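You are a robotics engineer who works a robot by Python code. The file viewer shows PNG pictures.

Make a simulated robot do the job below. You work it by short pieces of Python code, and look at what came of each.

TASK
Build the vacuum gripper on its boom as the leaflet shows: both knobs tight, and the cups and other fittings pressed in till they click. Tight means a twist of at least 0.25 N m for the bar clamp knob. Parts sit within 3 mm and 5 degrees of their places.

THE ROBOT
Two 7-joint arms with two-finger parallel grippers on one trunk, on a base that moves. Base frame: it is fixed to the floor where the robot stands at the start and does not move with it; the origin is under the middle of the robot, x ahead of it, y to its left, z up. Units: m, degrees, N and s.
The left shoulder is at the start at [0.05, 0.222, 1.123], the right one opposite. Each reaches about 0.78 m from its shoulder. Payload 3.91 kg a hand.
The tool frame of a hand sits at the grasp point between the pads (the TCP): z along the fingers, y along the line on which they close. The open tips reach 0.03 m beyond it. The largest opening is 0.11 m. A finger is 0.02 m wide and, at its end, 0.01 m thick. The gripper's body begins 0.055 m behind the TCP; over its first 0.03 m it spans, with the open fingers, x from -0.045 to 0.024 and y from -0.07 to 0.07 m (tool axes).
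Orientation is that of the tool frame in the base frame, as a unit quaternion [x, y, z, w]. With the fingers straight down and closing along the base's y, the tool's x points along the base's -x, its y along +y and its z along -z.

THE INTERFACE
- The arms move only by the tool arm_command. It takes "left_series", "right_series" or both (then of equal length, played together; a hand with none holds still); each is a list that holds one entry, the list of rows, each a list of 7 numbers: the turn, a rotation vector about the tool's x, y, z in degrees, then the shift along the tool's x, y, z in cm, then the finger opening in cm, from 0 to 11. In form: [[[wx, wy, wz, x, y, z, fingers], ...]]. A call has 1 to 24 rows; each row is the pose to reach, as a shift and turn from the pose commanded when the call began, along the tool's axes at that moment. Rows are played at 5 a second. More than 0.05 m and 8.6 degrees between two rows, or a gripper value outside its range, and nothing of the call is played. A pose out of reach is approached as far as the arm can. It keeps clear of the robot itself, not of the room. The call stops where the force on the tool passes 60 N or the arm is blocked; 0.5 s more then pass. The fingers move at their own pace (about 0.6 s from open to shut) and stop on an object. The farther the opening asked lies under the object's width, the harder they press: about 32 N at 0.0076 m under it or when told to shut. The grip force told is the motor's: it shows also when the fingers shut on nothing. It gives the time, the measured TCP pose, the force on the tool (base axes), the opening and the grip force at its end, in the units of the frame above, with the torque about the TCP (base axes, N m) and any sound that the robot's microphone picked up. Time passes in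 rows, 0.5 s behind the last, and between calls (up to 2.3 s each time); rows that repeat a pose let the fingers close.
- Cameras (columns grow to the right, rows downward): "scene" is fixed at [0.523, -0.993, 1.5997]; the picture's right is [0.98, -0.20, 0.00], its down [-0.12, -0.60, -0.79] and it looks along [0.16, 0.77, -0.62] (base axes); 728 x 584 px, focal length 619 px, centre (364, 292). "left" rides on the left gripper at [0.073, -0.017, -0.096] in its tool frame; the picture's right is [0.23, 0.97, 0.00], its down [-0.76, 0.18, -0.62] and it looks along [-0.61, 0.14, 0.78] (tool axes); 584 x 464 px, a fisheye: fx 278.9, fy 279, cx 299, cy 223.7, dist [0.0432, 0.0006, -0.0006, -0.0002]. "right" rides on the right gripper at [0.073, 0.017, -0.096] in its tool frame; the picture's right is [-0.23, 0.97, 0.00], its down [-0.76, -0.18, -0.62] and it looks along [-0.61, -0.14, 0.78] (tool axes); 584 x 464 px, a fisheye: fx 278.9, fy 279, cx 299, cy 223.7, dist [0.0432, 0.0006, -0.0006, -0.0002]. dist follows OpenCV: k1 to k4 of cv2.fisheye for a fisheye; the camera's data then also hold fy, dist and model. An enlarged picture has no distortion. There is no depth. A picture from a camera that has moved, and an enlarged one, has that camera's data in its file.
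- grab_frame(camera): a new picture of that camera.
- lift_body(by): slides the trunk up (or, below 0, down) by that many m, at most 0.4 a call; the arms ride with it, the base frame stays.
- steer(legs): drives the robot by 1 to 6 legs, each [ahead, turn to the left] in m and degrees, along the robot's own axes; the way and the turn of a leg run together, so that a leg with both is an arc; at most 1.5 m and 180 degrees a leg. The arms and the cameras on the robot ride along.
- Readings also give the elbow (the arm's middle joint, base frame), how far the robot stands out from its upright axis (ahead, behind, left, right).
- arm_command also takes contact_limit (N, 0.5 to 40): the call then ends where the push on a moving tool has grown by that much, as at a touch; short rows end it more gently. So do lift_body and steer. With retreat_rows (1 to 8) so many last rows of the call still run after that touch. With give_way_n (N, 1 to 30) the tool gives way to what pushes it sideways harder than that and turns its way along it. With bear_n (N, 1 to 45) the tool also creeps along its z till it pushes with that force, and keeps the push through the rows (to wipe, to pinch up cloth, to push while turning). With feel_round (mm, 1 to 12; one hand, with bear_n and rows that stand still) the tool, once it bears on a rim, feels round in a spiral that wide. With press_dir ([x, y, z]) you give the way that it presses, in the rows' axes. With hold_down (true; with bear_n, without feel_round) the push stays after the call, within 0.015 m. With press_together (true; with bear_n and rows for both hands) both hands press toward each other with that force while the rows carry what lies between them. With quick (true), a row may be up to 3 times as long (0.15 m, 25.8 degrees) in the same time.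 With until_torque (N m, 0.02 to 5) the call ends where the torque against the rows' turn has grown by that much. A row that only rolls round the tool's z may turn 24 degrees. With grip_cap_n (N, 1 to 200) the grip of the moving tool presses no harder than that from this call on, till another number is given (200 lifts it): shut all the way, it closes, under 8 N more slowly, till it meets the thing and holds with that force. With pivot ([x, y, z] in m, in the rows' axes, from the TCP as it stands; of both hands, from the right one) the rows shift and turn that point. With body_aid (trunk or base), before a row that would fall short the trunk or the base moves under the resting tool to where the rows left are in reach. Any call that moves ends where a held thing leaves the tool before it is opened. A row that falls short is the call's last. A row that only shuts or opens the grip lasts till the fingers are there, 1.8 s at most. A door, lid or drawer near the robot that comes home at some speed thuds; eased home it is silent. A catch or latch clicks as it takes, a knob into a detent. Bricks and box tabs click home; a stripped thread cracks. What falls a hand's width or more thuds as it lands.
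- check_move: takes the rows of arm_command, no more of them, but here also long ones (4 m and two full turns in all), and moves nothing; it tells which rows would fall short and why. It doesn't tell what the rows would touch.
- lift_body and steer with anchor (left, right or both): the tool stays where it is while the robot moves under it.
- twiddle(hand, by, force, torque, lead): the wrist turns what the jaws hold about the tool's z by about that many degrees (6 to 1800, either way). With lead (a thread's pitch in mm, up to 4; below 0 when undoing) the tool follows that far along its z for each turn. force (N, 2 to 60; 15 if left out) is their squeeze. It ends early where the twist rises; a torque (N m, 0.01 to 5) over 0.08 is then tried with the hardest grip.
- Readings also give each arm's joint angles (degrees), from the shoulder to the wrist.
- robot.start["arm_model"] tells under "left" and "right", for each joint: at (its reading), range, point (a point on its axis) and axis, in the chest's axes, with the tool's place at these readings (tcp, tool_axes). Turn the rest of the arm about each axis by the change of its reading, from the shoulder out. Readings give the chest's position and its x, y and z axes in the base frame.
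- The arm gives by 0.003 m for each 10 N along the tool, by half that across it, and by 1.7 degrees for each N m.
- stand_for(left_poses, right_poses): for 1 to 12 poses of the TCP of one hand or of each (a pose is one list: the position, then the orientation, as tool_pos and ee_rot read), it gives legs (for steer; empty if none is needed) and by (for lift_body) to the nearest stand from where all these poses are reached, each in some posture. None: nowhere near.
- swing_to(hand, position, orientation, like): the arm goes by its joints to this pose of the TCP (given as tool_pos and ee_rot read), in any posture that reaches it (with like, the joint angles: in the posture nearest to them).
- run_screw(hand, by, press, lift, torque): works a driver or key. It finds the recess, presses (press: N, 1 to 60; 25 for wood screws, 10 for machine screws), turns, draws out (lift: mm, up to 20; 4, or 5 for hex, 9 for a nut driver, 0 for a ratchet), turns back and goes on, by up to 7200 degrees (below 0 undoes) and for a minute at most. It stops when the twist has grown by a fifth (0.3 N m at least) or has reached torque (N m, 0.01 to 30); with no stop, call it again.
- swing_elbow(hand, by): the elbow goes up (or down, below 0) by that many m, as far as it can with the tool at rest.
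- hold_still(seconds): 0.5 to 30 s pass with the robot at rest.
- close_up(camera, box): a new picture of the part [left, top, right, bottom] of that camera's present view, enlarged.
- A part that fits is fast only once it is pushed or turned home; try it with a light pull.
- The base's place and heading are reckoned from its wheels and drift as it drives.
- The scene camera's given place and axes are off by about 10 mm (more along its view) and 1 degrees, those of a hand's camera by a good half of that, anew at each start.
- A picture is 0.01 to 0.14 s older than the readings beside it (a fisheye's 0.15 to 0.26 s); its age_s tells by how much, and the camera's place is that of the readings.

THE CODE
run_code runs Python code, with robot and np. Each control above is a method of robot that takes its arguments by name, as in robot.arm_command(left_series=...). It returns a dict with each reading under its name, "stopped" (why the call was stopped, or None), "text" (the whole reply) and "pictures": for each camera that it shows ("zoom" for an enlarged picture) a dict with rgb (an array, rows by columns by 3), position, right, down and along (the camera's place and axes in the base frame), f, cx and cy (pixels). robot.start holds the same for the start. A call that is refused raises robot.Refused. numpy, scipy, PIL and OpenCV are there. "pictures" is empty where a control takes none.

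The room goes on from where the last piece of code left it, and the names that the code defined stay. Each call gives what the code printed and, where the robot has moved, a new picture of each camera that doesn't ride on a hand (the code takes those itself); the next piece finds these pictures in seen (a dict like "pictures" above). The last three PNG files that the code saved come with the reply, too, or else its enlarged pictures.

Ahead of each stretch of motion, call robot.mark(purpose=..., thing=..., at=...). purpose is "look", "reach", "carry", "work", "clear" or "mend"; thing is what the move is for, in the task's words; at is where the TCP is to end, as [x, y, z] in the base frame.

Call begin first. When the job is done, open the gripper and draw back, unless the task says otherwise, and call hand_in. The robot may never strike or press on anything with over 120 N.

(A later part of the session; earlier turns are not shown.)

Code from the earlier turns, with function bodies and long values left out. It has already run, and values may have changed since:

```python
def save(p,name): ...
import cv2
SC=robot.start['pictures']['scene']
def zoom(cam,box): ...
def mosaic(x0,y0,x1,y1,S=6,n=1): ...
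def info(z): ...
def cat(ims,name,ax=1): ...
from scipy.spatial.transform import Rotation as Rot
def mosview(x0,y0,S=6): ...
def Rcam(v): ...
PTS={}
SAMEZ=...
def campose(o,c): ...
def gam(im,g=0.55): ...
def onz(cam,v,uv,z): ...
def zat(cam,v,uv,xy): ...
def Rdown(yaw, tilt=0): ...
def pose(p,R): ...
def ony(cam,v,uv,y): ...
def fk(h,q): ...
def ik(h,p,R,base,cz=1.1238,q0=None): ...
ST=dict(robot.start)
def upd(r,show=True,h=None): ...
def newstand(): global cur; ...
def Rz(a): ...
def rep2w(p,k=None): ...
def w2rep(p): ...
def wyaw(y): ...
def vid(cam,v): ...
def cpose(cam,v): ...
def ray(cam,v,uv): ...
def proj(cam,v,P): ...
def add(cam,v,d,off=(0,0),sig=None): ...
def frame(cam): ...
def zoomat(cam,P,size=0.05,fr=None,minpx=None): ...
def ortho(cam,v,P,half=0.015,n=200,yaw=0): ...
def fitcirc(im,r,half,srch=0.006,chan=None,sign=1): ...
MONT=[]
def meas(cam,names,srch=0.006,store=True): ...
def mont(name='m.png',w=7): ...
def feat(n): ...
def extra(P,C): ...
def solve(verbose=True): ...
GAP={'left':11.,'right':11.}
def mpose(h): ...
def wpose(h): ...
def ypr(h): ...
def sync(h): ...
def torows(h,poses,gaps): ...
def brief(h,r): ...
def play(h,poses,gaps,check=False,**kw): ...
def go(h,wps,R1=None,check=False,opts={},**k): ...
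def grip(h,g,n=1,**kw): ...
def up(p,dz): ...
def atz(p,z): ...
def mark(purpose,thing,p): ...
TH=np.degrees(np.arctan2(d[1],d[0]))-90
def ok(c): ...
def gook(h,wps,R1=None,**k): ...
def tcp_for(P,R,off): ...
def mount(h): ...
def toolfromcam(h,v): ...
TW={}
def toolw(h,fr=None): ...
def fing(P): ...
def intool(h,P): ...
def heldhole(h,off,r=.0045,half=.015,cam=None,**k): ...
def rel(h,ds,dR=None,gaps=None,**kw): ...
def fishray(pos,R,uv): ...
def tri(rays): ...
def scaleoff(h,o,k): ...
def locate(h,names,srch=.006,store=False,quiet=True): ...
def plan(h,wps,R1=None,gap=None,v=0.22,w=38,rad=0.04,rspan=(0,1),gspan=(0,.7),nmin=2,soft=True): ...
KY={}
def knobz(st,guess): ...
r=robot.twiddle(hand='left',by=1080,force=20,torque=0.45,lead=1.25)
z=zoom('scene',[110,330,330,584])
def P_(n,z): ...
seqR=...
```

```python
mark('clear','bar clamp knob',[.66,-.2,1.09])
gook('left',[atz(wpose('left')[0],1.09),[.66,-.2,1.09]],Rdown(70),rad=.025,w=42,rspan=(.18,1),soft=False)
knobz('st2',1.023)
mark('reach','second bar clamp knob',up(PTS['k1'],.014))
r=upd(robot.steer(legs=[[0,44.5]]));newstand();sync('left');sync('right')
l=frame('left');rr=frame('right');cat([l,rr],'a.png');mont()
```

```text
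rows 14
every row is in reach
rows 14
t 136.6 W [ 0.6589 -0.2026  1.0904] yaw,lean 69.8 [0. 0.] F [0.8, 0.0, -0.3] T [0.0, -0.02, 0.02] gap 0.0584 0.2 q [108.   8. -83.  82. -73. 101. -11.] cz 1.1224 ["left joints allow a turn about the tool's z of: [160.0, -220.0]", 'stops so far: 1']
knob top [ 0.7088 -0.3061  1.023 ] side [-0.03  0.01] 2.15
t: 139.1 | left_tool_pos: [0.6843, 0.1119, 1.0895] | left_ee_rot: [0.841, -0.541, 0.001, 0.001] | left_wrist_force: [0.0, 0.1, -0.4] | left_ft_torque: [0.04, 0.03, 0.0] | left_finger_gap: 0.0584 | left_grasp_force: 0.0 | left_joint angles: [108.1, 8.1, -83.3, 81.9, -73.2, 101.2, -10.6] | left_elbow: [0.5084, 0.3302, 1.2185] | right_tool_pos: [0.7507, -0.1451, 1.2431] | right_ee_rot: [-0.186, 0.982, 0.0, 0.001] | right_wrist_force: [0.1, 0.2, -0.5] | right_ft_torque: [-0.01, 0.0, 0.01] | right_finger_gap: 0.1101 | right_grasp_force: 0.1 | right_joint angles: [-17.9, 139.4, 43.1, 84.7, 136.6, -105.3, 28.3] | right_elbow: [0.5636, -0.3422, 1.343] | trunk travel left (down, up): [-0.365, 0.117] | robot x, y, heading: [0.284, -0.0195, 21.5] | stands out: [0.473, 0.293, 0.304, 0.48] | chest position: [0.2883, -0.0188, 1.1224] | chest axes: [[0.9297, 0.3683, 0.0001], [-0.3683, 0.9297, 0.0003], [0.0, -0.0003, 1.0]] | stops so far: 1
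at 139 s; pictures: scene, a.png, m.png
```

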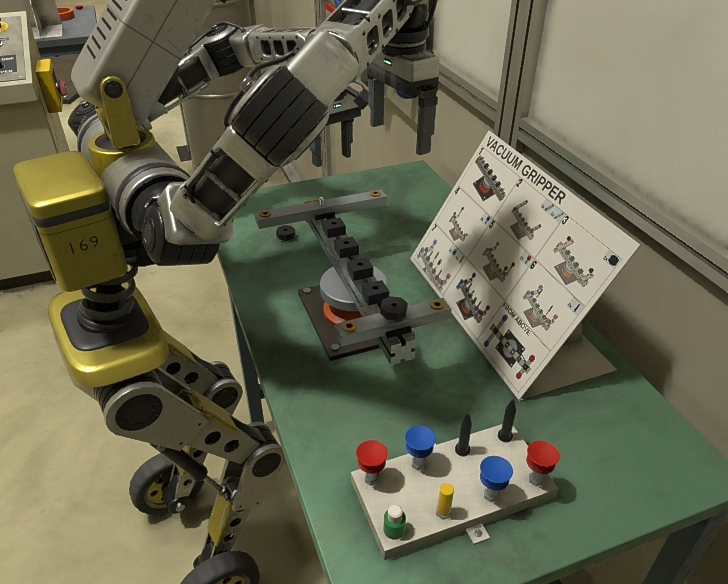

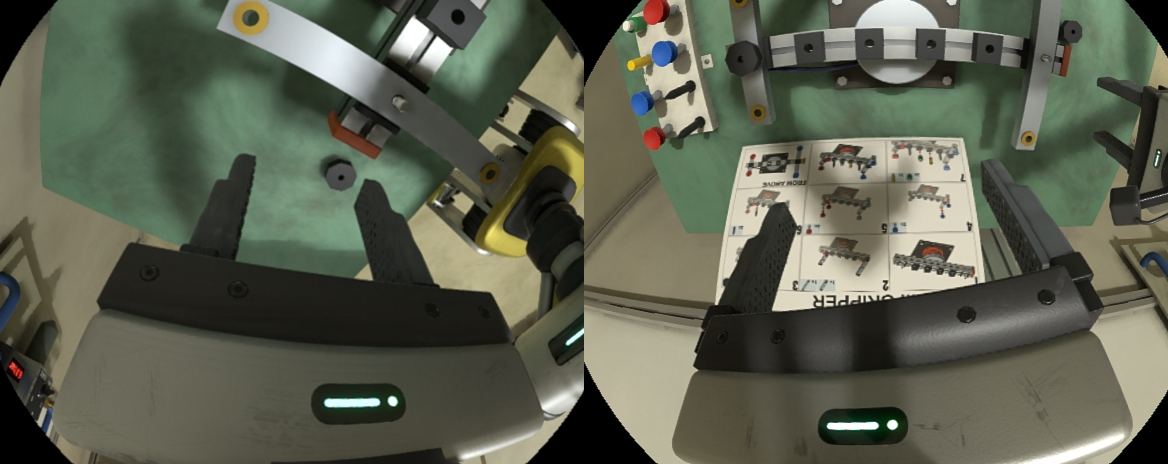

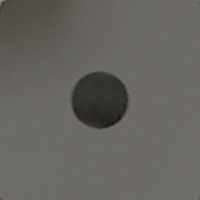

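```python
SAMEZ.append(['so1','so2','so3','so4'])
PTS['kk2']=atz(PTS['st2'],1.023)
meas('scene',['so1','so2','so3','so4','kk2'])
meas('left',['so1','so2','k1'],srch=.008)
meas('right',['so2','so4','b1','b4','kk2','k1','bl1','bl2','r2','ye'],srch=.008)
mont();solve(['so1','so2','so3','so4','kk2','st1','st2','b1','b2','b3','b4','k1','bl1','bl2','r1','r2','p1','p2','ye','gr'])
```

```text
scene so1 d [ 0.66 -0.01] r 5.21 s 1.4
scene so2 d [ 0. -0.] r 5.21 s 1.18
scene so3 d [-0.02 -0.03] r 5.25 s 1.17
scene so4 d [-0.01 -0.01] r 5.23 s 1.38
scene kk2 d [-0.04  0.02] r 4.25 s 2.11
left so1 d [-0.69 -1.37] r 5.29 s 1.06
left so2 d [-0.53 -3.34] r 5.31 s 1.07
left k1 d [ 0.38 -1.43] r 4.2 s 2.02
right so2 d [ 2.13 -3.87] r 5.29 s 1.18
right so4 d [-0.64 -5.06] r 5.3 s 1.41
right b1 d [ 0.89 -3.44] r 5.53 s 1.05
right b4 d [-0.56 -4.27] r 5.68 s 0.99
right kk2 d [-1.05 -4.81] r 4.23 s 0.93
right k1 d [ 2.6 -2.7] r 4.19 s 1.61
right bl1 d [-2.4  -5.61] r 20.89 s 0.94
right bl2 d [-2.62 -6.78] r 21.31 s 0.6
right r2 d [-2.18 -7.03] r 21.02 s 0.64
right ye d [-3.06 -6.29] r 9.04 s 1.01
scene [ 2.5 -0.7 -7.9] [ 0.08 -0.05 -0.13]
left [-6.1  1.8 -6.3] [-0.32  0.32  0.53]
right [-1.4 -6.5 -9.4] [-0.79  0.61  0.37]
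cost 49.1 stands [array([-0.6 ,  0.34, -0.1 ]), array([-1.77,  1.03, -0.24]), array([-1.77,  1.08,  0.21])]
b1 [ 0.6621 -0.0251  1.0015] [0.5 0.6 1.1] [0.1 0.1 0.  0.1 0.1 0.  0.  0.1]
b2 [ 0.6736 -0.0941  1.0015] [0.5 0.6 1.1] [0.1 0.1 0.  0.1 0.2 0.  0.1 0. ]
b3 [ 0.6851 -0.1631  1.0015] [0.5 0.6 1.1] [0.2 0.  0.  0.1 0.1 0.1]
b4 [ 0.6966 -0.2321  1.0015] [0.6 0.6 1.1] [0.3 0.3 0.  0.1 0.  0.2 0.2 0. ]
bl1 [ 0.7039 -0.4889  0.9404] [0.8 0.7 1.2] [2.2 0.4 0.1 0.1 0.1 0.2 0.1]
bl2 [ 0.7861 -0.5564  0.9405] [0.9 0.8 1.2] [0.3 0.1 0.  0.2 0.1 0.1]
gr [ 0.648  -0.5794  0.923 ] [0.9 0.8 1.2] [0.1 0.1 0.2]
k1 [0.5813 0.1605 0.8817] [0.6 0.7 1.1] [0.2 0.4 0.1 0.1 0.3 0.2 0.1 0.1 0.1 0.1]
kk2 [ 0.7089 -0.3062  1.0238] [0.6 0.7 1.1] [0.1 0.1]
p1 [ 0.773  -0.4773  0.959 ] [0.9 0.8 1.3] [0.2 0.3 0.4]
p2 [ 0.842  -0.4659  0.959 ] [0.9 0.8 1.3] [0.2 1.4]
r1 [ 0.6349 -0.5003  0.9404] [0.8 0.7 1.2] [0.4 0.1 0.  0.1 0. ]
r2 [ 0.8551 -0.5449  0.9404] [1.  0.8 1.2] [0.5 0.  0.1 0.1]
so1 [0.5399 0.0304 1.0048] [0.6 0.7 1.1] [0.2 0.1]
so2 [0.7608 0.0667 1.0048] [0.6 0.8 1.1] [0.  0.  0.2]
so3 [ 0.6385 -0.3185  1.0048] [0.6 0.8 1.1] [0.]
so4 [ 0.7804 -0.2946  1.0048] [0.7 0.7 1.1] [0. 0.]
st1 [0.6498 0.049  1.0155] [0.6 0.7 1.2] [0.2 0.8]
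st2 [ 0.7089 -0.3062  1.0155] [0.6 0.7 1.2] [0.4 2.2 0.2]
ye [ 0.717  -0.5678  0.9334] [0.9 0.8 1.2] [0.5 0.3 0.  0.1 0.1]
at 139 s; pictures: m.png
```

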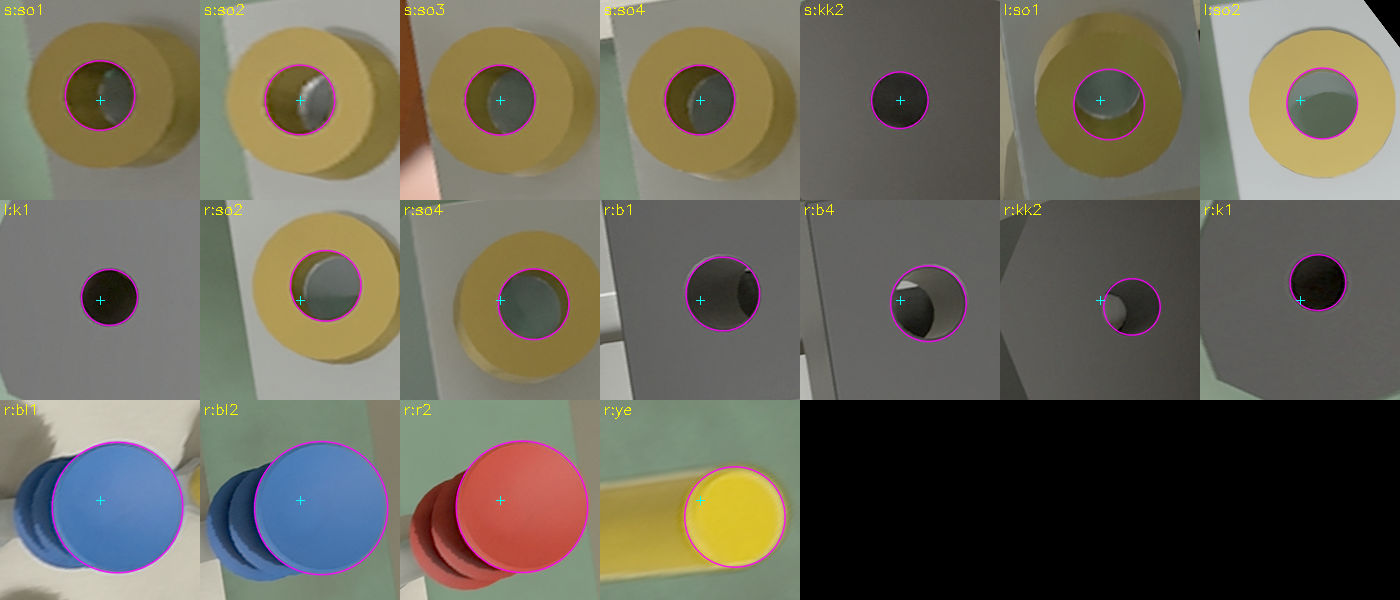

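```python
gook('left',[atz(PTS['k1'],1.05),atz(PTS['k1'],.93)],Rdown(KY['k1']-45),gap=5.6,rad=.05,w=42,rspan=(0,.9))
p,R=locate('left',['k1']);print((PTS['k1']-p)*1000);mont()
save(zoomat('scene',up(PTS['k1'],.05),.4),'b.png');save(frame('left'),'a.png')
```

```text
rows 20
every row is in reach
rows 20
t 143.4 W [0.58   0.1603 0.9299] yaw,lean -23.45 [-0.22  0.05] F [-0.1, 0.5, -0.3] T [-0.04, 0.04, -0.03] gap 0.0554 0.1 q [  87.   28.  -87.  118.  -92.   92. -135.] cz 1.1222 ["left joints allow a turn about the tool's z of: [30.0, -310.0]", 'stops so far: 1']
locate ['k1'] [0.01] view [ 0.8 -0.8  0.4] [-0.02 -0.01 -0.  ] tool [0.5812 0.1598 0.931 ]
[  0.0259   0.7137 -49.3197]
at 143 s; pictures: scene, m.png, b.png, a.png
```

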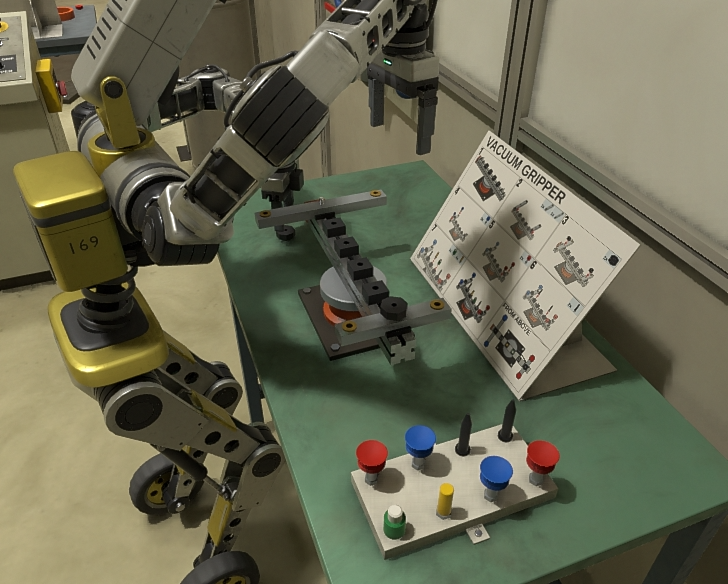

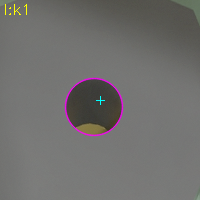

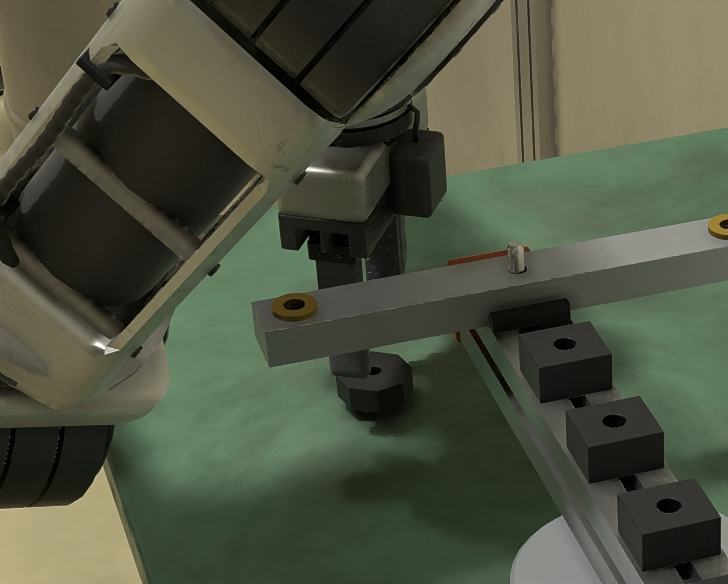

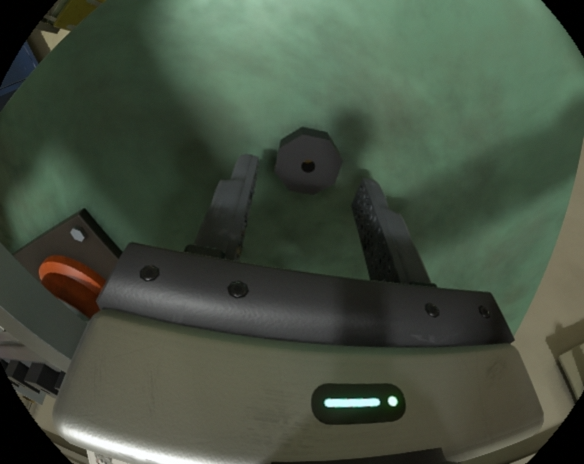

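```python
d=np.array([.1,.5,-35])
rel('left',[(d[0]*.7,d[1]*.7,d[2]*.35),(d[0],d[1],d[2]*.8),d])
grip('left',0,2)
assert .036<ST['left_finger_gap']<.04
toolw('left');HK=heldhole('left',[0,0,intool('left',PTS['k1'])[2]],r=.0042)
R1=Rdown(TH+15);tg=tcp_for(up(PTS['st1'],.022),R1,HK)
mark('carry','second bar clamp knob',up(tg,-.009))
gook('left',[atz(wpose('left')[0],1.078),atz(tg,1.074),up(tg,.008)],R1,rad=[.05,.02],rspan=(.3,.95))
HK=heldhole('left',HK,r=.0042)
p,R=locate('left',['b1','b2','b3']);print('knob bottom - stud',(p+R.apply(HK+[0,0,.022])-PTS['st1'])*1000,(R*R1.inv()).as_rotvec(degrees=True))
heldhole('left',HK,r=.0042,cam='scene');mont()
Z=zoomat('left',p+R.apply(HK),.06);a=gam(ortho('left',Z,p+R.apply(HK),.025,584,yaw=ypr('left')[0]))
cat([zoomat('scene',up(PTS['st1'],.02),.2),a],'b.png');save(frame('left'),'a.png')
```

```text
t 144.4 W [0.5824 0.1606 0.8961] yaw,lean -23.45 [-0.34  0.07] F [-0.3, 0.2, 0.5] T [0.0, 0.01, -0.02] gap 0.0554 0.1 q [  83.   28.  -91.  118.  -97.   90. -135.] cz 1.1222 ["left joints allow a turn about the tool's z of: [30.0, -310.0]", 'stops so far: 1']
t 145.1 W [0.5824 0.1607 0.896 ] yaw,lean -23.45 [-0.22  0.05] F [0.2, -0.5, 0.4] T [0.0, -0.02, -0.01] gap 0.0383 32.0 q [  83.   28.  -91.  118.  -97.   90. -135.] cz 1.1222 ["left joints allow a turn about the tool's z of: [30.0, -310.0]", 'stops so far: 1']
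held left [ 1.29 -0.01 13.54] r 4.29 s 1.71
rows 13
every row is in reach
rows 13
t 147.9 W [0.6513 0.0507 1.0591] yaw,lean 24.58 [0.09 0.14] F [0.9, 0.1, 0.1] T [-0.01, 0.01, -0.01] gap 0.0383 32.3 q [108.   2. -85.  88. -72.  96. -90.] cz 1.1218 ["left joints allow a turn about the tool's z of: [80.0, -300.0]", 'stops so far: 1']
held left [ 1.27 -0.04 13.54] r 4.27 s 1.82
locate ['b1', 'b2', 'b3'] [0.11 0.07 0.07] view [ 1.2 -0.7  1.5] [-0.02 -0.09  0.09] tool [0.6521 0.0498 1.0615]
knob bottom - stud [ 1.054   0.3011 10.4592] [ 0.0887  0.0442 -0.2365]
held scene [ 2.22 -0.93 13.54] r 4.07 s 1.28
at 148 s; pictures: scene, m.png, b.png, a.png
```

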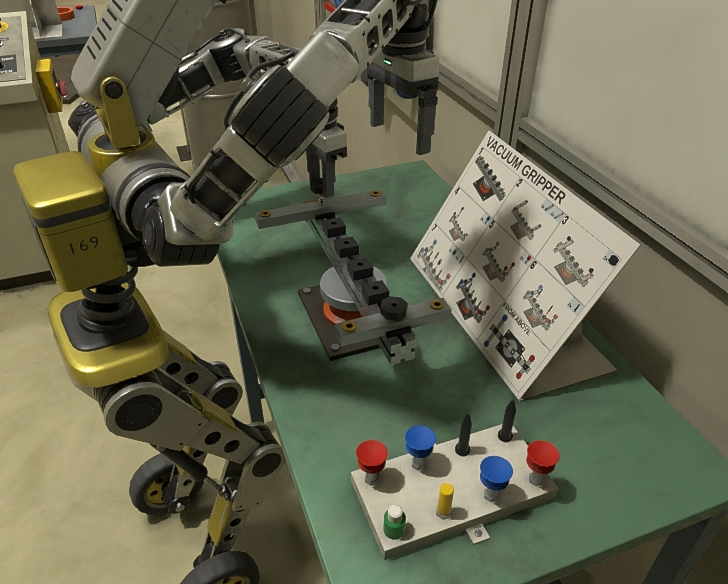

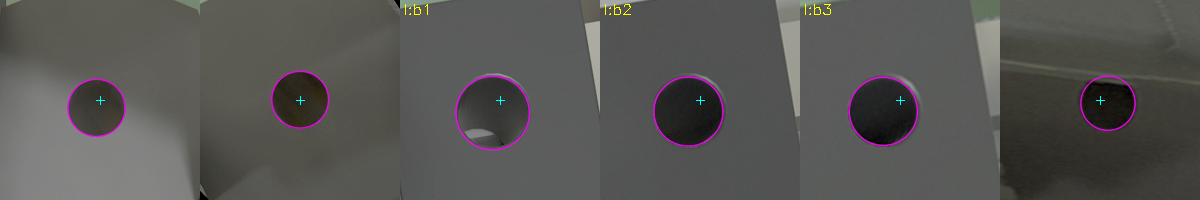

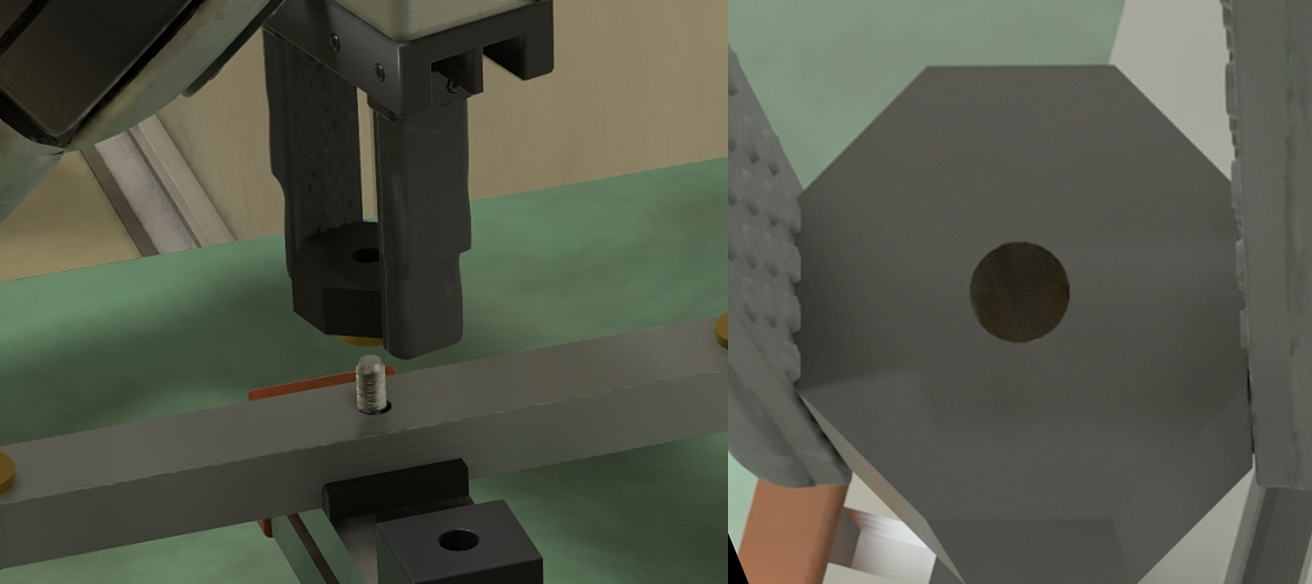

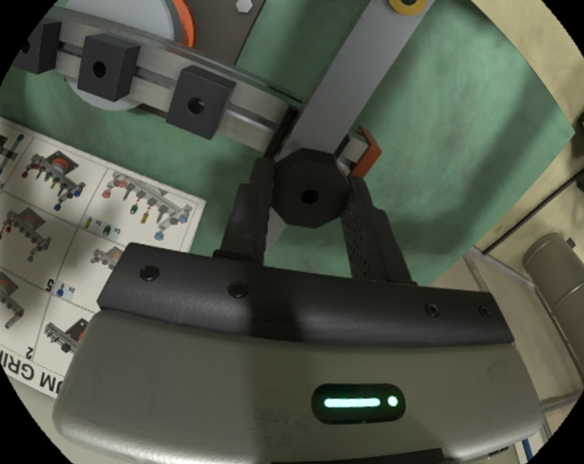

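```python
r=rel('left',[(-.8,-.3,-z) for z in [3,6,8.5,10,11.5,13,15,17,19,21,22.5]],contact_limit=5)
heldhole('left',HK,r=.0042)
p,R=locate('left',['b1','b2','b3']);print('knob bottom - stud',(p+R.apply(HK+[0,0,.022])-PTS['st1'])*1000,(R*R1.inv()).as_rotvec(degrees=True));mont()
save(zoomat('scene',up(PTS['st1'],.02),.15),'b.png')
```

```text
t 150.4 W [0.65   0.0501 1.0418] yaw,lean 24.44 [0.01 0.47] F [1.2, 2.0, 0.4] T [-0.02, 0.0, -0.01] gap 0.0383 32.1 q [106.   2. -87.  89. -74.  94. -89.] cz 1.1218 ["left joints allow a turn about the tool's z of: [80.0, -300.0]", 'stops so far: 1', "stopped in row 10 (left hand): the force on the tool changed by as much as was asked; the commanded pose now lies on the row's line, as far along as the tool got"]
held left [ 1.24 -0.12 13.54] r 4.28 s 1.85
locate ['b1', 'b2', 'b3'] [0.11 0.09 0.07] view [-0.  -1.6 -0.4] [-0.01 -0.07  0.15] tool [0.651  0.0492 1.0424]
knob bottom - stud [ 0.0383 -0.0308 -8.6425] [ 0.4639 -0.0142 -0.2927]
at 150 s; pictures: scene, m.png, b.png
```

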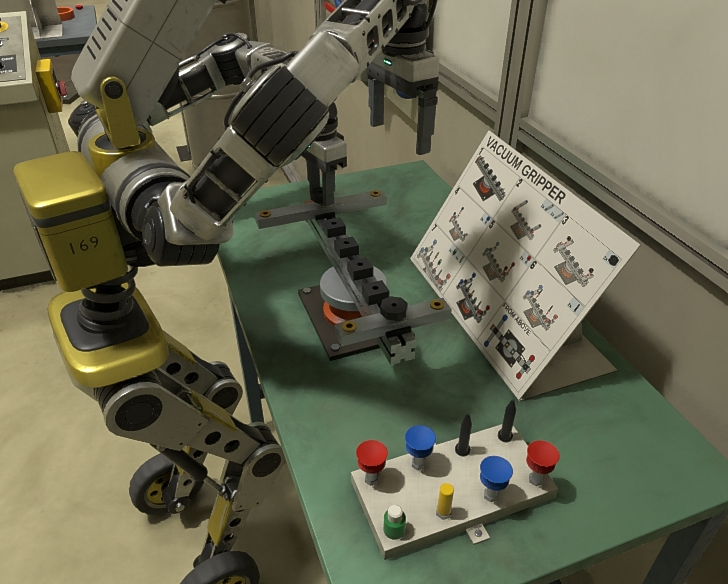

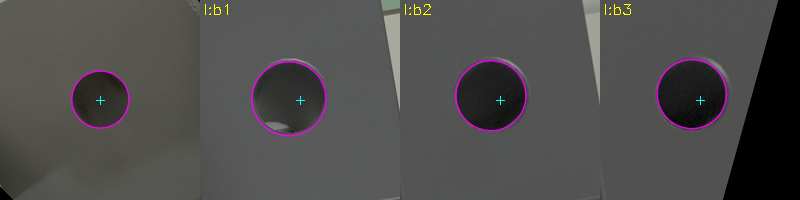

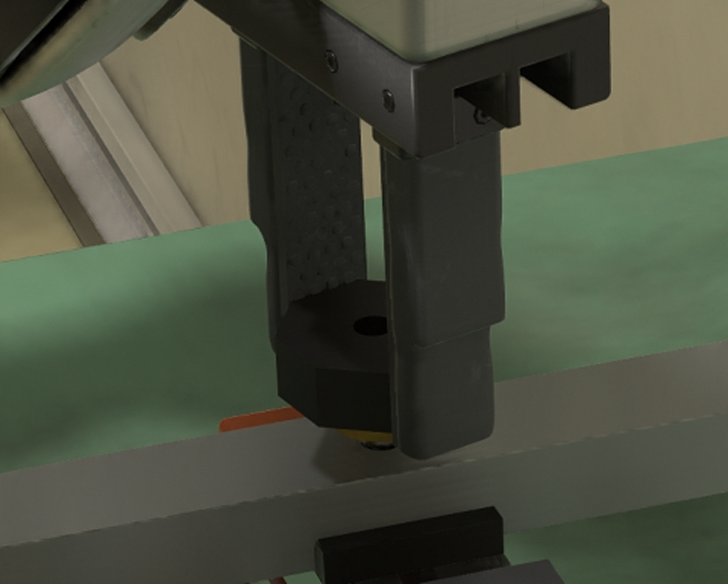

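```python
mark('work','second bar clamp knob',atz(PTS['st1'],1.037))
r=robot.twiddle(hand='left',by=1800,force=20,torque=0.45,lead=1.25);upd(r,False);sync('left');brief('left',r);GAP['left']=ST['left_finger_gap']*100
knobz('st1',1.024);mont()
save(zoomat('scene',up(PTS['st1'],.02),.15),'b.png');save(frame('left'),'a.png')
```

```text
t 214.0 W [0.6503 0.0514 1.0349] yaw,lean 87.45 [-0.15  0.49] F [0.3, -0.4, 0.0] T [0.01, -0.01, -0.03] gap 0.0583 0.1 q [100.   2. -82.  90. -80.  99. -25.] cz 1.123 ['stops so far: 1', 'fingers rolled: 1463.0', 'strokes: 10', 'stopped: the twist at the wrist rose to the torque asked for']
knob top [0.6499 0.0489 1.0236] side [ 0.02 -0.  ] 1.49
at 214 s; pictures: scene, m.png, b.png, a.png
```

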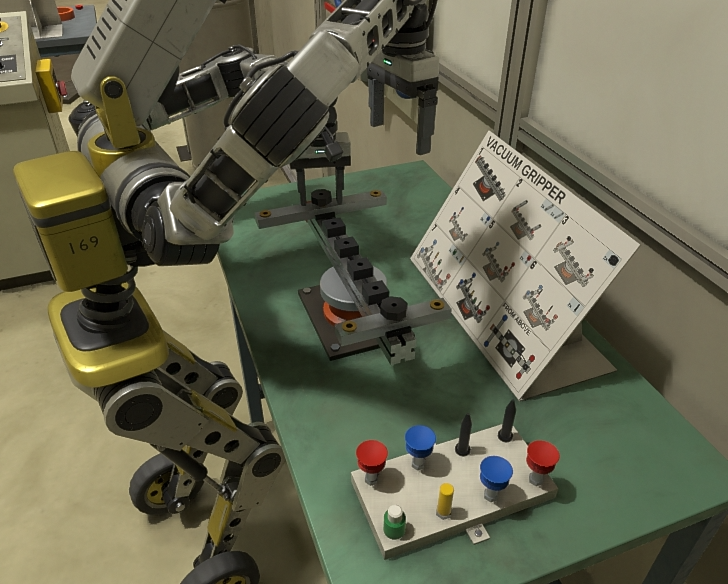

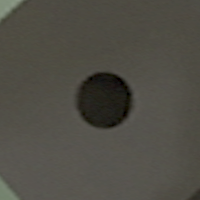

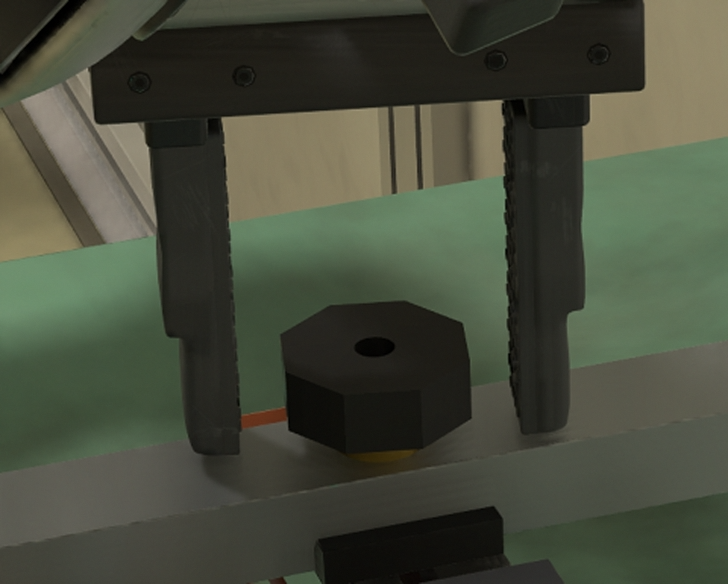

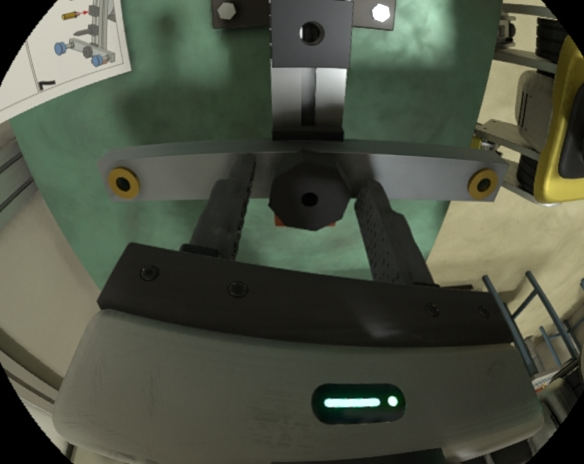

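```python
mark('clear','second bar clamp knob',[.55,.34,1.09])
gook('left',[atz(wpose('left')[0],1.09),[.55,.34,1.09]],None,rad=.025,soft=False)
PTS['kk1']=atz(PTS['st1'],PTS['kk2'][2])
meas('scene',['so1','so2','so3','so4','kk1','kk2'],store=False);mont()
def chk(h,lst):
    return play(h,[(w2rep(p),Rdown(wyaw(y))) for p,y in lst],[5.6]*len(lst),check=True)
c=chk('right',[(P_('bl2',1.06),TH),(P_('bl2',.94),TH),(P_('bl2',1.06),TH),([.78,-.35,1.11],TH),(P_('so2',1.11),TH),(P_('so2',1.06),TH),(P_('so2',1.11),TH),(P_('bl1',1.08),TH),(P_('bl1',.94),TH),(P_('bl1',1.06),TH),([.64,-.33,1.11],TH),(P_('so1',1.11),60),(P_('so1',1.06),60)])
```

```text
rows 11
every row is in reach
rows 11
t 216.6 W [0.5489 0.3409 1.0897] yaw,lean 87.53 [-0.07  0.41] F [0.1, -0.1, -0.6] T [0.0, 0.01, 0.02] gap 0.0583 0.1 q [111.  56. -84. 111. -70. 107. -56.] cz 1.1246 ["left joints allow a turn about the tool's z of: [120.0, -230.0]", 'stops so far: 1']
scene so1 d [ 0.16 -0.29] r 5.2 s 1.34
scene so2 d [ 0.   -0.11] r 5.21 s 1.19
scene so3 d [0.02 0.01] r 5.24 s 1.18
scene so4 d [-0.03 -0.08] r 5.25 s 1.38
scene kk1 d [ 0.   -0.23] r 4.19 s 1.61
scene kk2 d [-0.05 -0.02] r 4.24 s 2.08
right hand would fall short: row 5, 6, 7, 12, 13 (row 5: joint 2 at its end (1 is at the shoulder); short by 0.051 m and 0.0 degrees; another posture of the arm reaches the last pose; with body_aid the robot looks for a place from which the rows are in reach)
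at 217 s; pictures: scene, m.png
```

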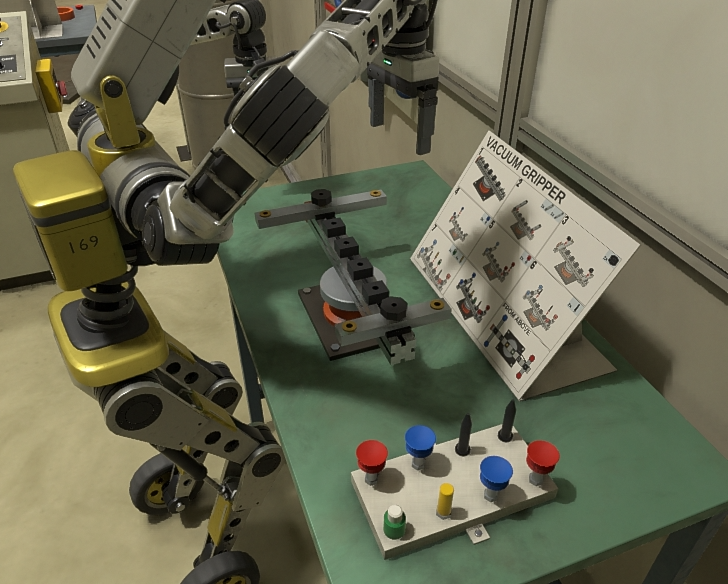

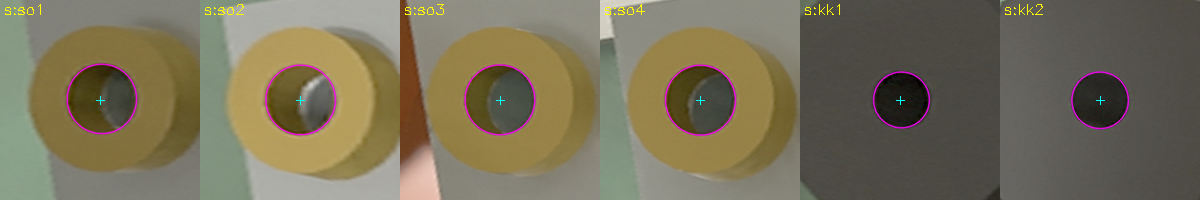

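```python
base=(0.2883,-0.0188,21.6);Rb=Rot.from_euler('z',base[2],degrees=True)
qa=np.array(ST['right_joint angles'])
for n,z in [('bl2',1.03),('bl1',1.03)]:
  for like in [[120,85,-100,65,75,-100,-20],[100,85,-70,65,75,-100,-20],[140,80,-130,65,100,-100,-20]]:
    qb,e,el=ik('right',P_(n,z),Rdown(TH),base,q0=like);print(n,qb.round(),round(e,1),el.round(2))
    for t in np.linspace(0,1,7)[1:-1]:
        p,R,pts=fk('right',qa+(qb-qa)*t);print('   ',(Rb.apply(p)+[*base[:2],1.123]).round(2),(Rb.apply(R[:,2])).round(2),(Rb.apply(pts[3])+[*base[:2],1.123]).round(2))
```

```text
bl2 [ 122.   94.  -97.   64.   76. -111.  -21.] 0.0 [ 0.52 -0.48  1.12]
    [ 0.76 -0.3   1.28] [ 0.19 -0.   -0.98] [ 0.5  -0.41  1.33]
    [ 0.74 -0.44  1.26] [ 0.25  0.02 -0.97] [ 0.45 -0.46  1.28]
    [ 0.72 -0.53  1.18] [ 0.23  0.07 -0.97] [ 0.43 -0.49  1.21]
    [ 0.72 -0.57  1.1 ] [ 0.15  0.13 -0.98] [ 0.45 -0.5   1.16]
    [ 0.75 -0.56  1.04] [ 0.06  0.12 -0.99] [ 0.49 -0.5   1.12]
bl2 [  96.   95.  -74.   64.   80. -109.  -20.] 0.0 [ 0.52 -0.49  1.13]
    [ 0.77 -0.28  1.27] [ 0.17  0.   -0.99] [ 0.51 -0.4   1.33]
    [ 0.76 -0.41  1.26] [ 0.23  0.01 -0.97] [ 0.47 -0.45  1.29]
    [ 0.74 -0.5   1.2 ] [ 0.22  0.04 -0.97] [ 0.45 -0.48  1.24]
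    [ 0.74 -0.55  1.12] [ 0.16  0.08 -0.98] [ 0.46 -0.5   1.18]
    [ 0.76 -0.56  1.06] [ 0.08  0.08 -0.99] [ 0.49 -0.5   1.14]
bl2 [ 143.   95. -114.   64.   73. -113.  -21.] 0.0 [ 0.53 -0.48  1.11]
    [ 0.76 -0.32  1.28] [ 0.21 -0.01 -0.98] [ 0.49 -0.41  1.33]
    [ 0.72 -0.47  1.25] [ 0.27  0.02 -0.96] [ 0.43 -0.47  1.27]
    [ 0.7  -0.55  1.16] [ 0.23  0.11 -0.97] [ 0.42 -0.5   1.2 ]
    [ 0.71 -0.57  1.07] [ 0.15  0.18 -0.97] [ 0.44 -0.5   1.13]
    [ 0.75 -0.56  1.02] [ 0.05  0.15 -0.99] [ 0.49 -0.5   1.1 ]
bl1 [ 102.  111.  -79.   98.   89. -113.   -2.] 0.0 [ 0.44 -0.5   1.11]
    [ 0.75 -0.26  1.26] [ 0.13 -0.08 -0.99] [ 0.5  -0.4   1.34]
    [ 0.72 -0.37  1.25] [ 0.17 -0.11 -0.98] [ 0.45 -0.44  1.31]
    [ 0.69 -0.45  1.21] [ 0.14 -0.09 -0.99] [ 0.42 -0.47  1.26]
    [ 0.68 -0.5   1.14] [ 0.09 -0.03 -1.  ] [ 0.4  -0.49  1.2 ]
    [ 0.68 -0.51  1.08] [ 0.04  0.01 -1.  ] [ 0.41 -0.5   1.15]
bl1 [  99.  112.  -77.   98.   90. -112.   -2.] 0.0 [ 0.44 -0.5   1.11]
    [ 0.75 -0.26  1.26] [ 0.13 -0.07 -0.99] [ 0.5  -0.39  1.34]
    [ 0.73 -0.37  1.25] [ 0.16 -0.11 -0.98] [ 0.45 -0.44  1.31]
    [ 0.7  -0.45  1.21] [ 0.14 -0.09 -0.99] [ 0.42 -0.47  1.26]
    [ 0.68 -0.49  1.15] [ 0.09 -0.04 -0.99] [ 0.41 -0.49  1.21]
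    [ 0.69 -0.5   1.08] [ 0.04  0.   -1.  ] [ 0.41 -0.5   1.16]
bl1 [ 102.  111.  -79.   98.   89. -113.   -2.] 0.0 [ 0.44 -0.5   1.11]
    [ 0.75 -0.26  1.26] [ 0.13 -0.08 -0.99] [ 0.5  -0.4   1.34]
    [ 0.72 -0.37  1.25] [ 0.17 -0.11 -0.98] [ 0.45 -0.44  1.31]
    [ 0.69 -0.45  1.21] [ 0.14 -0.09 -0.99] [ 0.42 -0.47  1.26]
    [ 0.68 -0.5   1.14] [ 0.09 -0.03 -1.  ] [ 0.4  -0.49  1.2 ]
    [ 0.68 -0.51  1.08] [ 0.04  0.01 -1.  ] [ 0.41 -0.5   1.15]
at 217 s; pictures: none, as the robot has not moved
```

```python
cz=1.223
qb,e,el=ik('right',P_('bl2',1.02),Rdown(TH),base,cz,q0=[80,75,-70,65,75,-90,-20]);print(qb.round(),e,el)
for t in np.linspace(0,1,7)[1:-1]:
    p,R,pts=fk('right',qa+(qb-qa)*t);print('   ',(Rb.apply(p)+[*base[:2],cz]).round(2),(Rb.apply(R[:,2])).round(2),(Rb.apply(pts[3])+[*base[:2],cz]).round(2))
q=qb
for n,p in seqR:
    q,e,el=ik('right',p,Rdown(TH),base,cz,q0=q);print(' ',n,q.round(),round(e,1),el.round(2))
Z=zoomat('scene',up(PTS['bl2'],-.03),.12);im=Z['rgb'].copy()
for z,r in [(0,.021),(-.012,.019),(-.022,.019),(-.054,.0098),(-.0595,.0098)]:
    a=np.linspace(0,6.283,60);q=proj('scene',Z,PTS['bl2']+np.c_[r*np.cos(a),r*np.sin(a),z+0*a]);cv2.polylines(im,[(q*16).astype(np.int32)],True,(255,255,0),1,cv2.LINE_AA,4)
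cat([im,zoomat('right',up(PTS['bl2'],-.03),.22)],'a.png')
```

```text
[ 76.  98. -82.  68.  94. -85. -19.] 0.0011357948001969804 [ 0.5056 -0.4916  1.2312]
    [ 0.78 -0.27  1.35] [ 0.14  0.03 -0.99] [ 0.52 -0.4   1.43]
    [ 0.79 -0.39  1.32] [ 0.21  0.04 -0.98] [ 0.49 -0.44  1.4 ]
    [ 0.78 -0.48  1.26] [ 0.21  0.05 -0.98] [ 0.47 -0.47  1.35]
    [ 0.77 -0.54  1.17] [ 0.16  0.07 -0.99] [ 0.46 -0.49  1.3 ]
    [ 0.77 -0.56  1.09] [ 0.08  0.06 -1.  ] [ 0.48 -0.5   1.26]
  bl2 [ 69.  95. -92.  64. 102. -70. -20.] 0.0 [ 0.52 -0.49  1.22]
  mid [  82.  100.  -68.  102.   94. -103.   14.] 0.0 [ 0.5  -0.49  1.24]
  so2u [  91.   26.  -77.   89.   90. -104.   75.] 0.0 [ 0.71 -0.21  1.23]
  so2 [ 86.  27. -79.  90.  86. -99.  75.] 0.0 [ 0.71 -0.21  1.21]
  mid [  92.   86.  -72.  138.  105. -103.   66.] 0.0 [ 0.56 -0.47  1.23]
  so1u [100.  24. -80. 131. 106. -94. 121.] 0.0 [ 0.71 -0.2   1.27]
  so1 [ 94.  24. -87. 133.  96. -90. 122.] 0.0 [ 0.71 -0.2   1.25]
  mid [ 100.   99.  -82.  125.   99. -105.   39.] 0.0 [ 0.5  -0.49  1.22]
  r2u [ 88.  82. -91.  47.  92. -88. -23.] 0.0 [ 0.58 -0.46  1.22]
  r2 [ 75.  78. -94.  42. 103. -75. -26.] 0.0 [ 0.59 -0.45  1.2 ]
  so4 [ 88.  88. -83. 108.  92. -95.  32.] 0.0 [ 0.55 -0.47  1.22]
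  r1 [  85.  125. -106.  108.   86.  -70.   -5.] 0.0 [ 0.36 -0.5   1.23]
  so3u [  93.  112.  -73.  135.  103. -104.   37.] 0.0 [ 0.43 -0.5   1.22]
  so3 [ 89. 115. -83. 137.  95. -94.  35.] 0.0 [ 0.42 -0.51  1.23]
  b1 [ 92.  46. -86. 125.  94. -94.  91.] 0.0 [ 0.7  -0.31  1.23]
  b4hi [ 101.   85.  -76.  125.  106. -110.   55.] 0.0 [ 0.56 -0.47  1.24]
  gr [  95.  121. -113.   87.   88.  -71.  -22.] 0.0 [ 0.39 -0.5   1.2 ]
at 217 s; pictures: a.png
```

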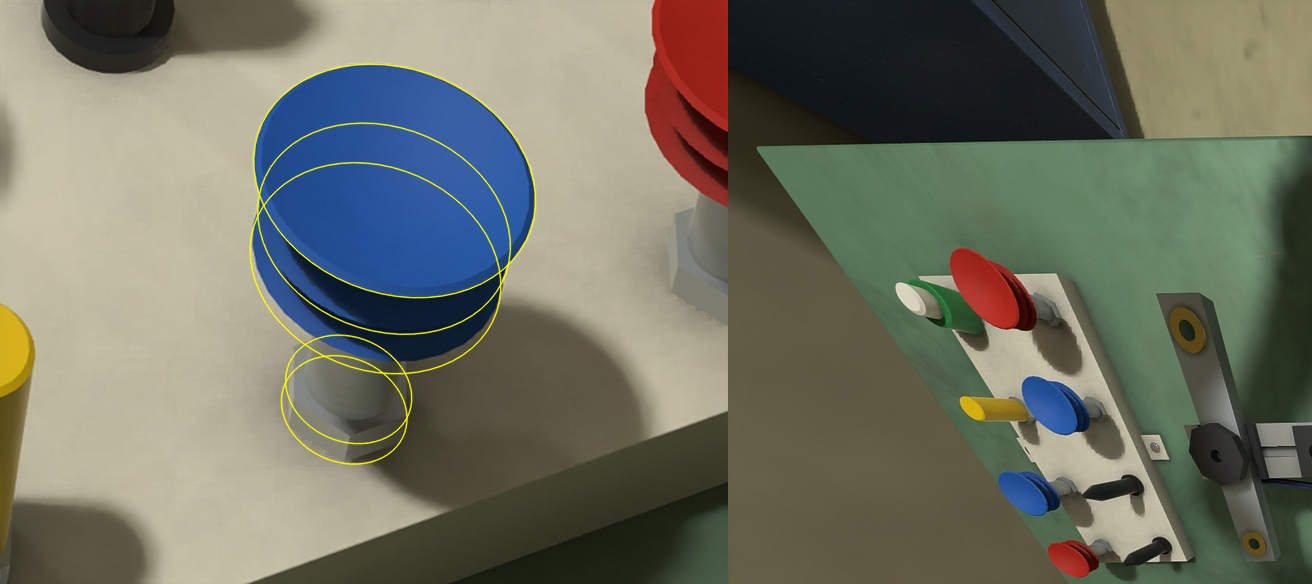

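```python
mark('reach','blue cup',PTS['bl2'])
r=robot.lift_body(by=0.10);upd(r,False);brief('right',r)
qb,e,el=ik('right',P_('bl2',1.025),Rdown(TH),base,ST['chest position'][2],q0=[100,92,-100,65,85,-90,-20]);print(qb.round(),e)
r=robot.swing_to(hand='right',position=[float(x) for x in w2rep(P_('bl2',1.025))],orientation=[float(x) for x in Rdown(wyaw(TH)).as_quat()],like=[float(x) for x in qb]);upd(r,False);sync('right');sync('left');brief('right',r)
p,R=locate('right',['bl2','bl1','r2','ye']);mont()
c=chk('right',[(P_('bl2',.94),TH),(P_('bl2',1.06),TH),([.78,-.35,1.11],TH),(P_('so2',1.11),TH),(P_('so2',1.06),TH),(P_('so2',1.11),TH),(P_('bl1',1.08),TH),(P_('bl1',.94),TH),(P_('bl1',1.06),TH),([.64,-.33,1.11],TH),(P_('so1',1.11),60),(P_('so1',1.06),60)])
save(frame('right'),'a.png')
```

```text
t 218.4 W [ 0.7493 -0.1425  1.3409] yaw,lean 21.77 [-0.02  0.11] F [0.0, 0.3, 0.6] T [0.03, 0.0, 0.0] gap 0.1101 0.0 q [ -18.  139.   43.   85.  137. -105.   28.] cz 1.2231 ['stops so far: 1']
[ 101.   98. -100.   68.   88.  -90.  -18.] 0.0002886203836236795
t 223.0 W [ 0.7848 -0.5568  1.0253] yaw,lean 9.5 [-0.1  -0.12] F [-0.7, 0.2, 0.3] T [0.01, 0.0, 0.0] gap 0.1101 0.1 q [ 95.  98. -95.  67.  89. -89. -19.] cz 1.2221 ['stops so far: 1']
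locate ['bl2', 'r2', 'ye'] [0.19 0.07 0.12] view [-1.6 -1.6 -0.9] [ 0.05 -0.07  0.05] tool [ 0.7859 -0.5572  1.0251]
right hand would fall short: row 11, 12 (row 11: joint 4 at its end (1 is at the shoulder); short by 0.286 m and 39.0 degrees; another posture of the arm reaches the last pose; with body_aid the robot looks for a place from which the rows are in reach)
at 223 s; pictures: scene, m.png, a.png
```

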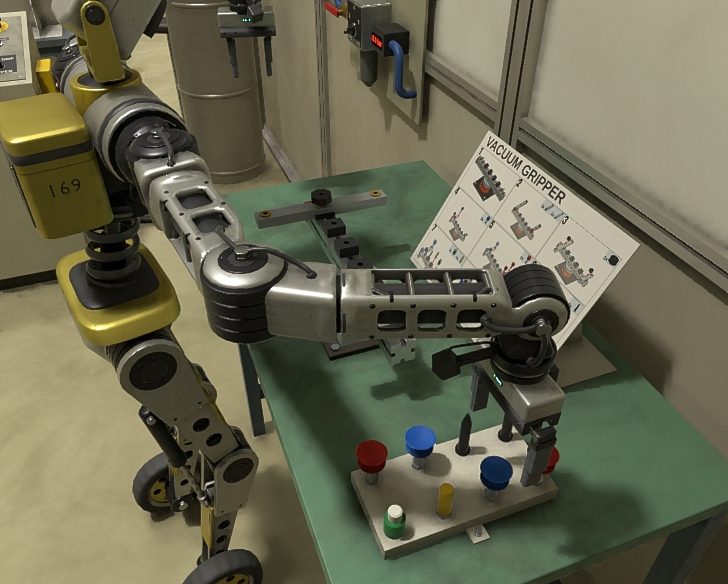

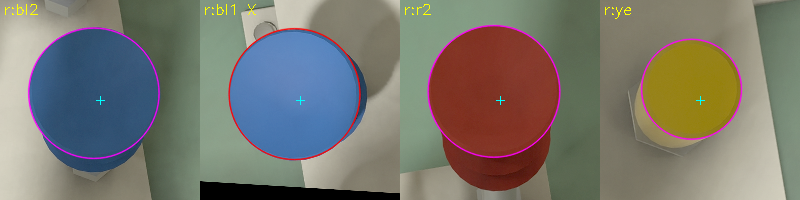

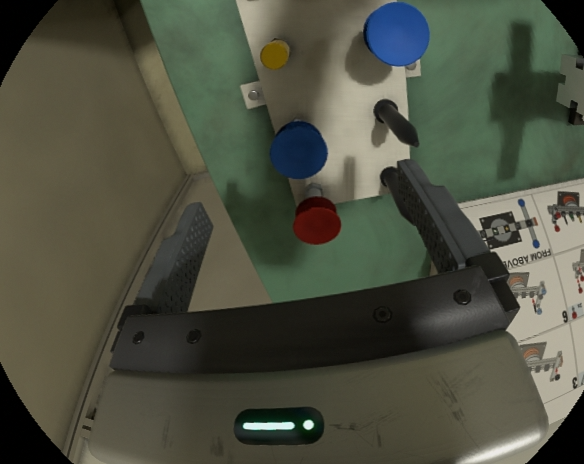

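```python
go('right',[P_('bl2',.940)],Rdown(TH),gap=5.8,gspan=(0,.35),v=.12)
p,R=locate('right',['bl2','r2']);print((PTS['bl2']-p)*1000);mont()
save(zoomat('scene',up(PTS['bl2'],0),.2),'b.png');save(frame('right'),'a.png')
```

```text
rows 7
t 224.7 W [ 0.7876 -0.5552  0.9417] yaw,lean 9.5 [-0.1  -0.12] F [0.3, 0.0, -1.2] T [0.01, -0.02, -0.04] gap 0.058 0.1 q [  86.   95. -107.   63.  100.  -72.  -20.] cz 1.2221 ["right joints allow a turn about the tool's z of: [190.0, -150.0]", 'stops so far: 1']
locate ['bl2'] [0.01] view [ 0.  -1.1  0.1] [-0.   -0.01  0.  ] tool [ 0.7879 -0.5563  0.9409]
[-1.8176 -0.1403 -0.382 ]
at 225 s; pictures: scene, m.png, b.png, a.png
```

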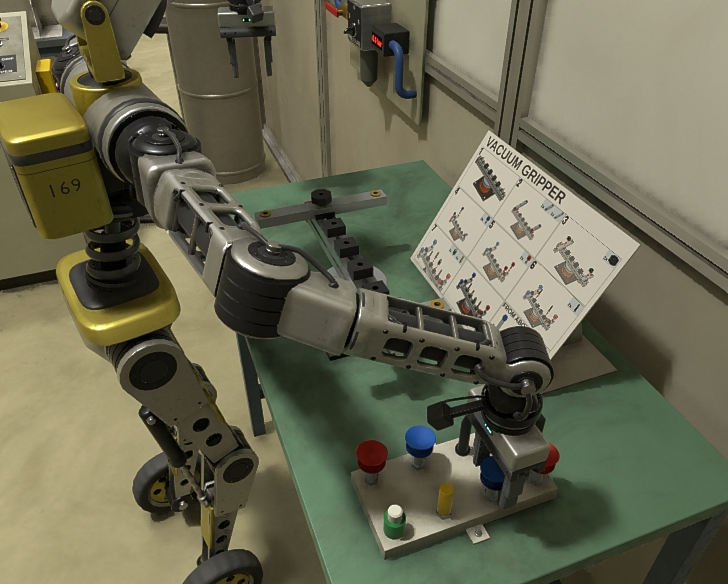

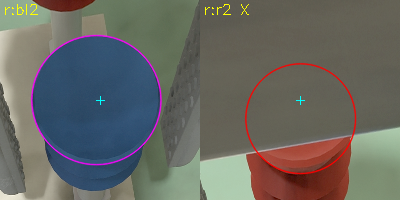

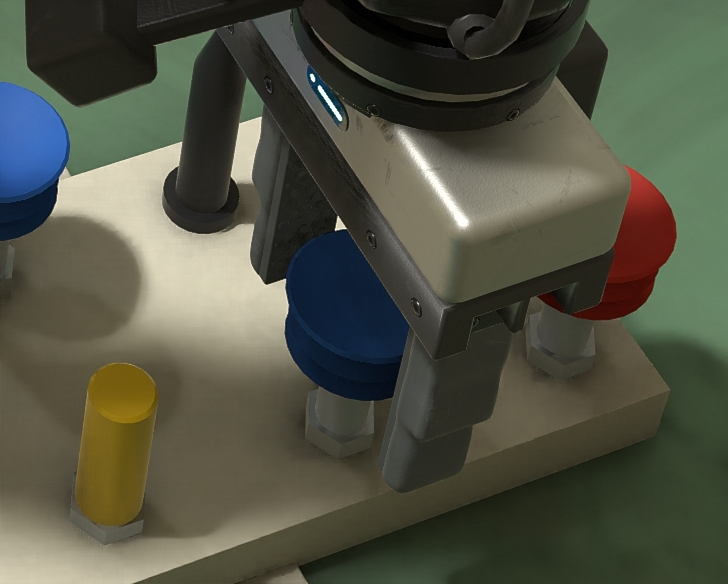

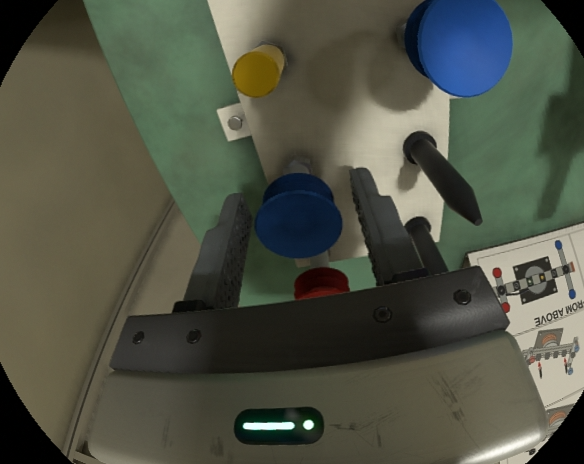

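```python
rel('right',[(-1.3,-.1,0)]*3,gaps=[4.8,0,0])
toolw('right');HC=heldhole('right',[0,0,intool('right',PTS['bl2'])[2]],r=.021,half=.032,sign=0);mont()
p,R=TW['right'];cat([zoomat('scene',up(PTS['bl2'],-.02),.14),zoomat('right',p+R.apply([0,0,.03]),.1)],'a.png')
```

```text
t 225.5 W [ 0.7852 -0.5557  0.9407] yaw,lean 9.5 [-0.02  0.23] F [0.1, 0.1, -0.1] T [0.03, 0.01, -0.01] gap 0.0405 32.1 q [  86.   95. -107.   63.  100.  -72.  -21.] cz 1.2221 ["right joints allow a turn about the tool's z of: [190.0, -150.0]", 'stops so far: 1']
held right [ 0.22 -0.08 -0.59] r 20.84 s 0.79
at 226 s; pictures: scene, m.png, a.png
```

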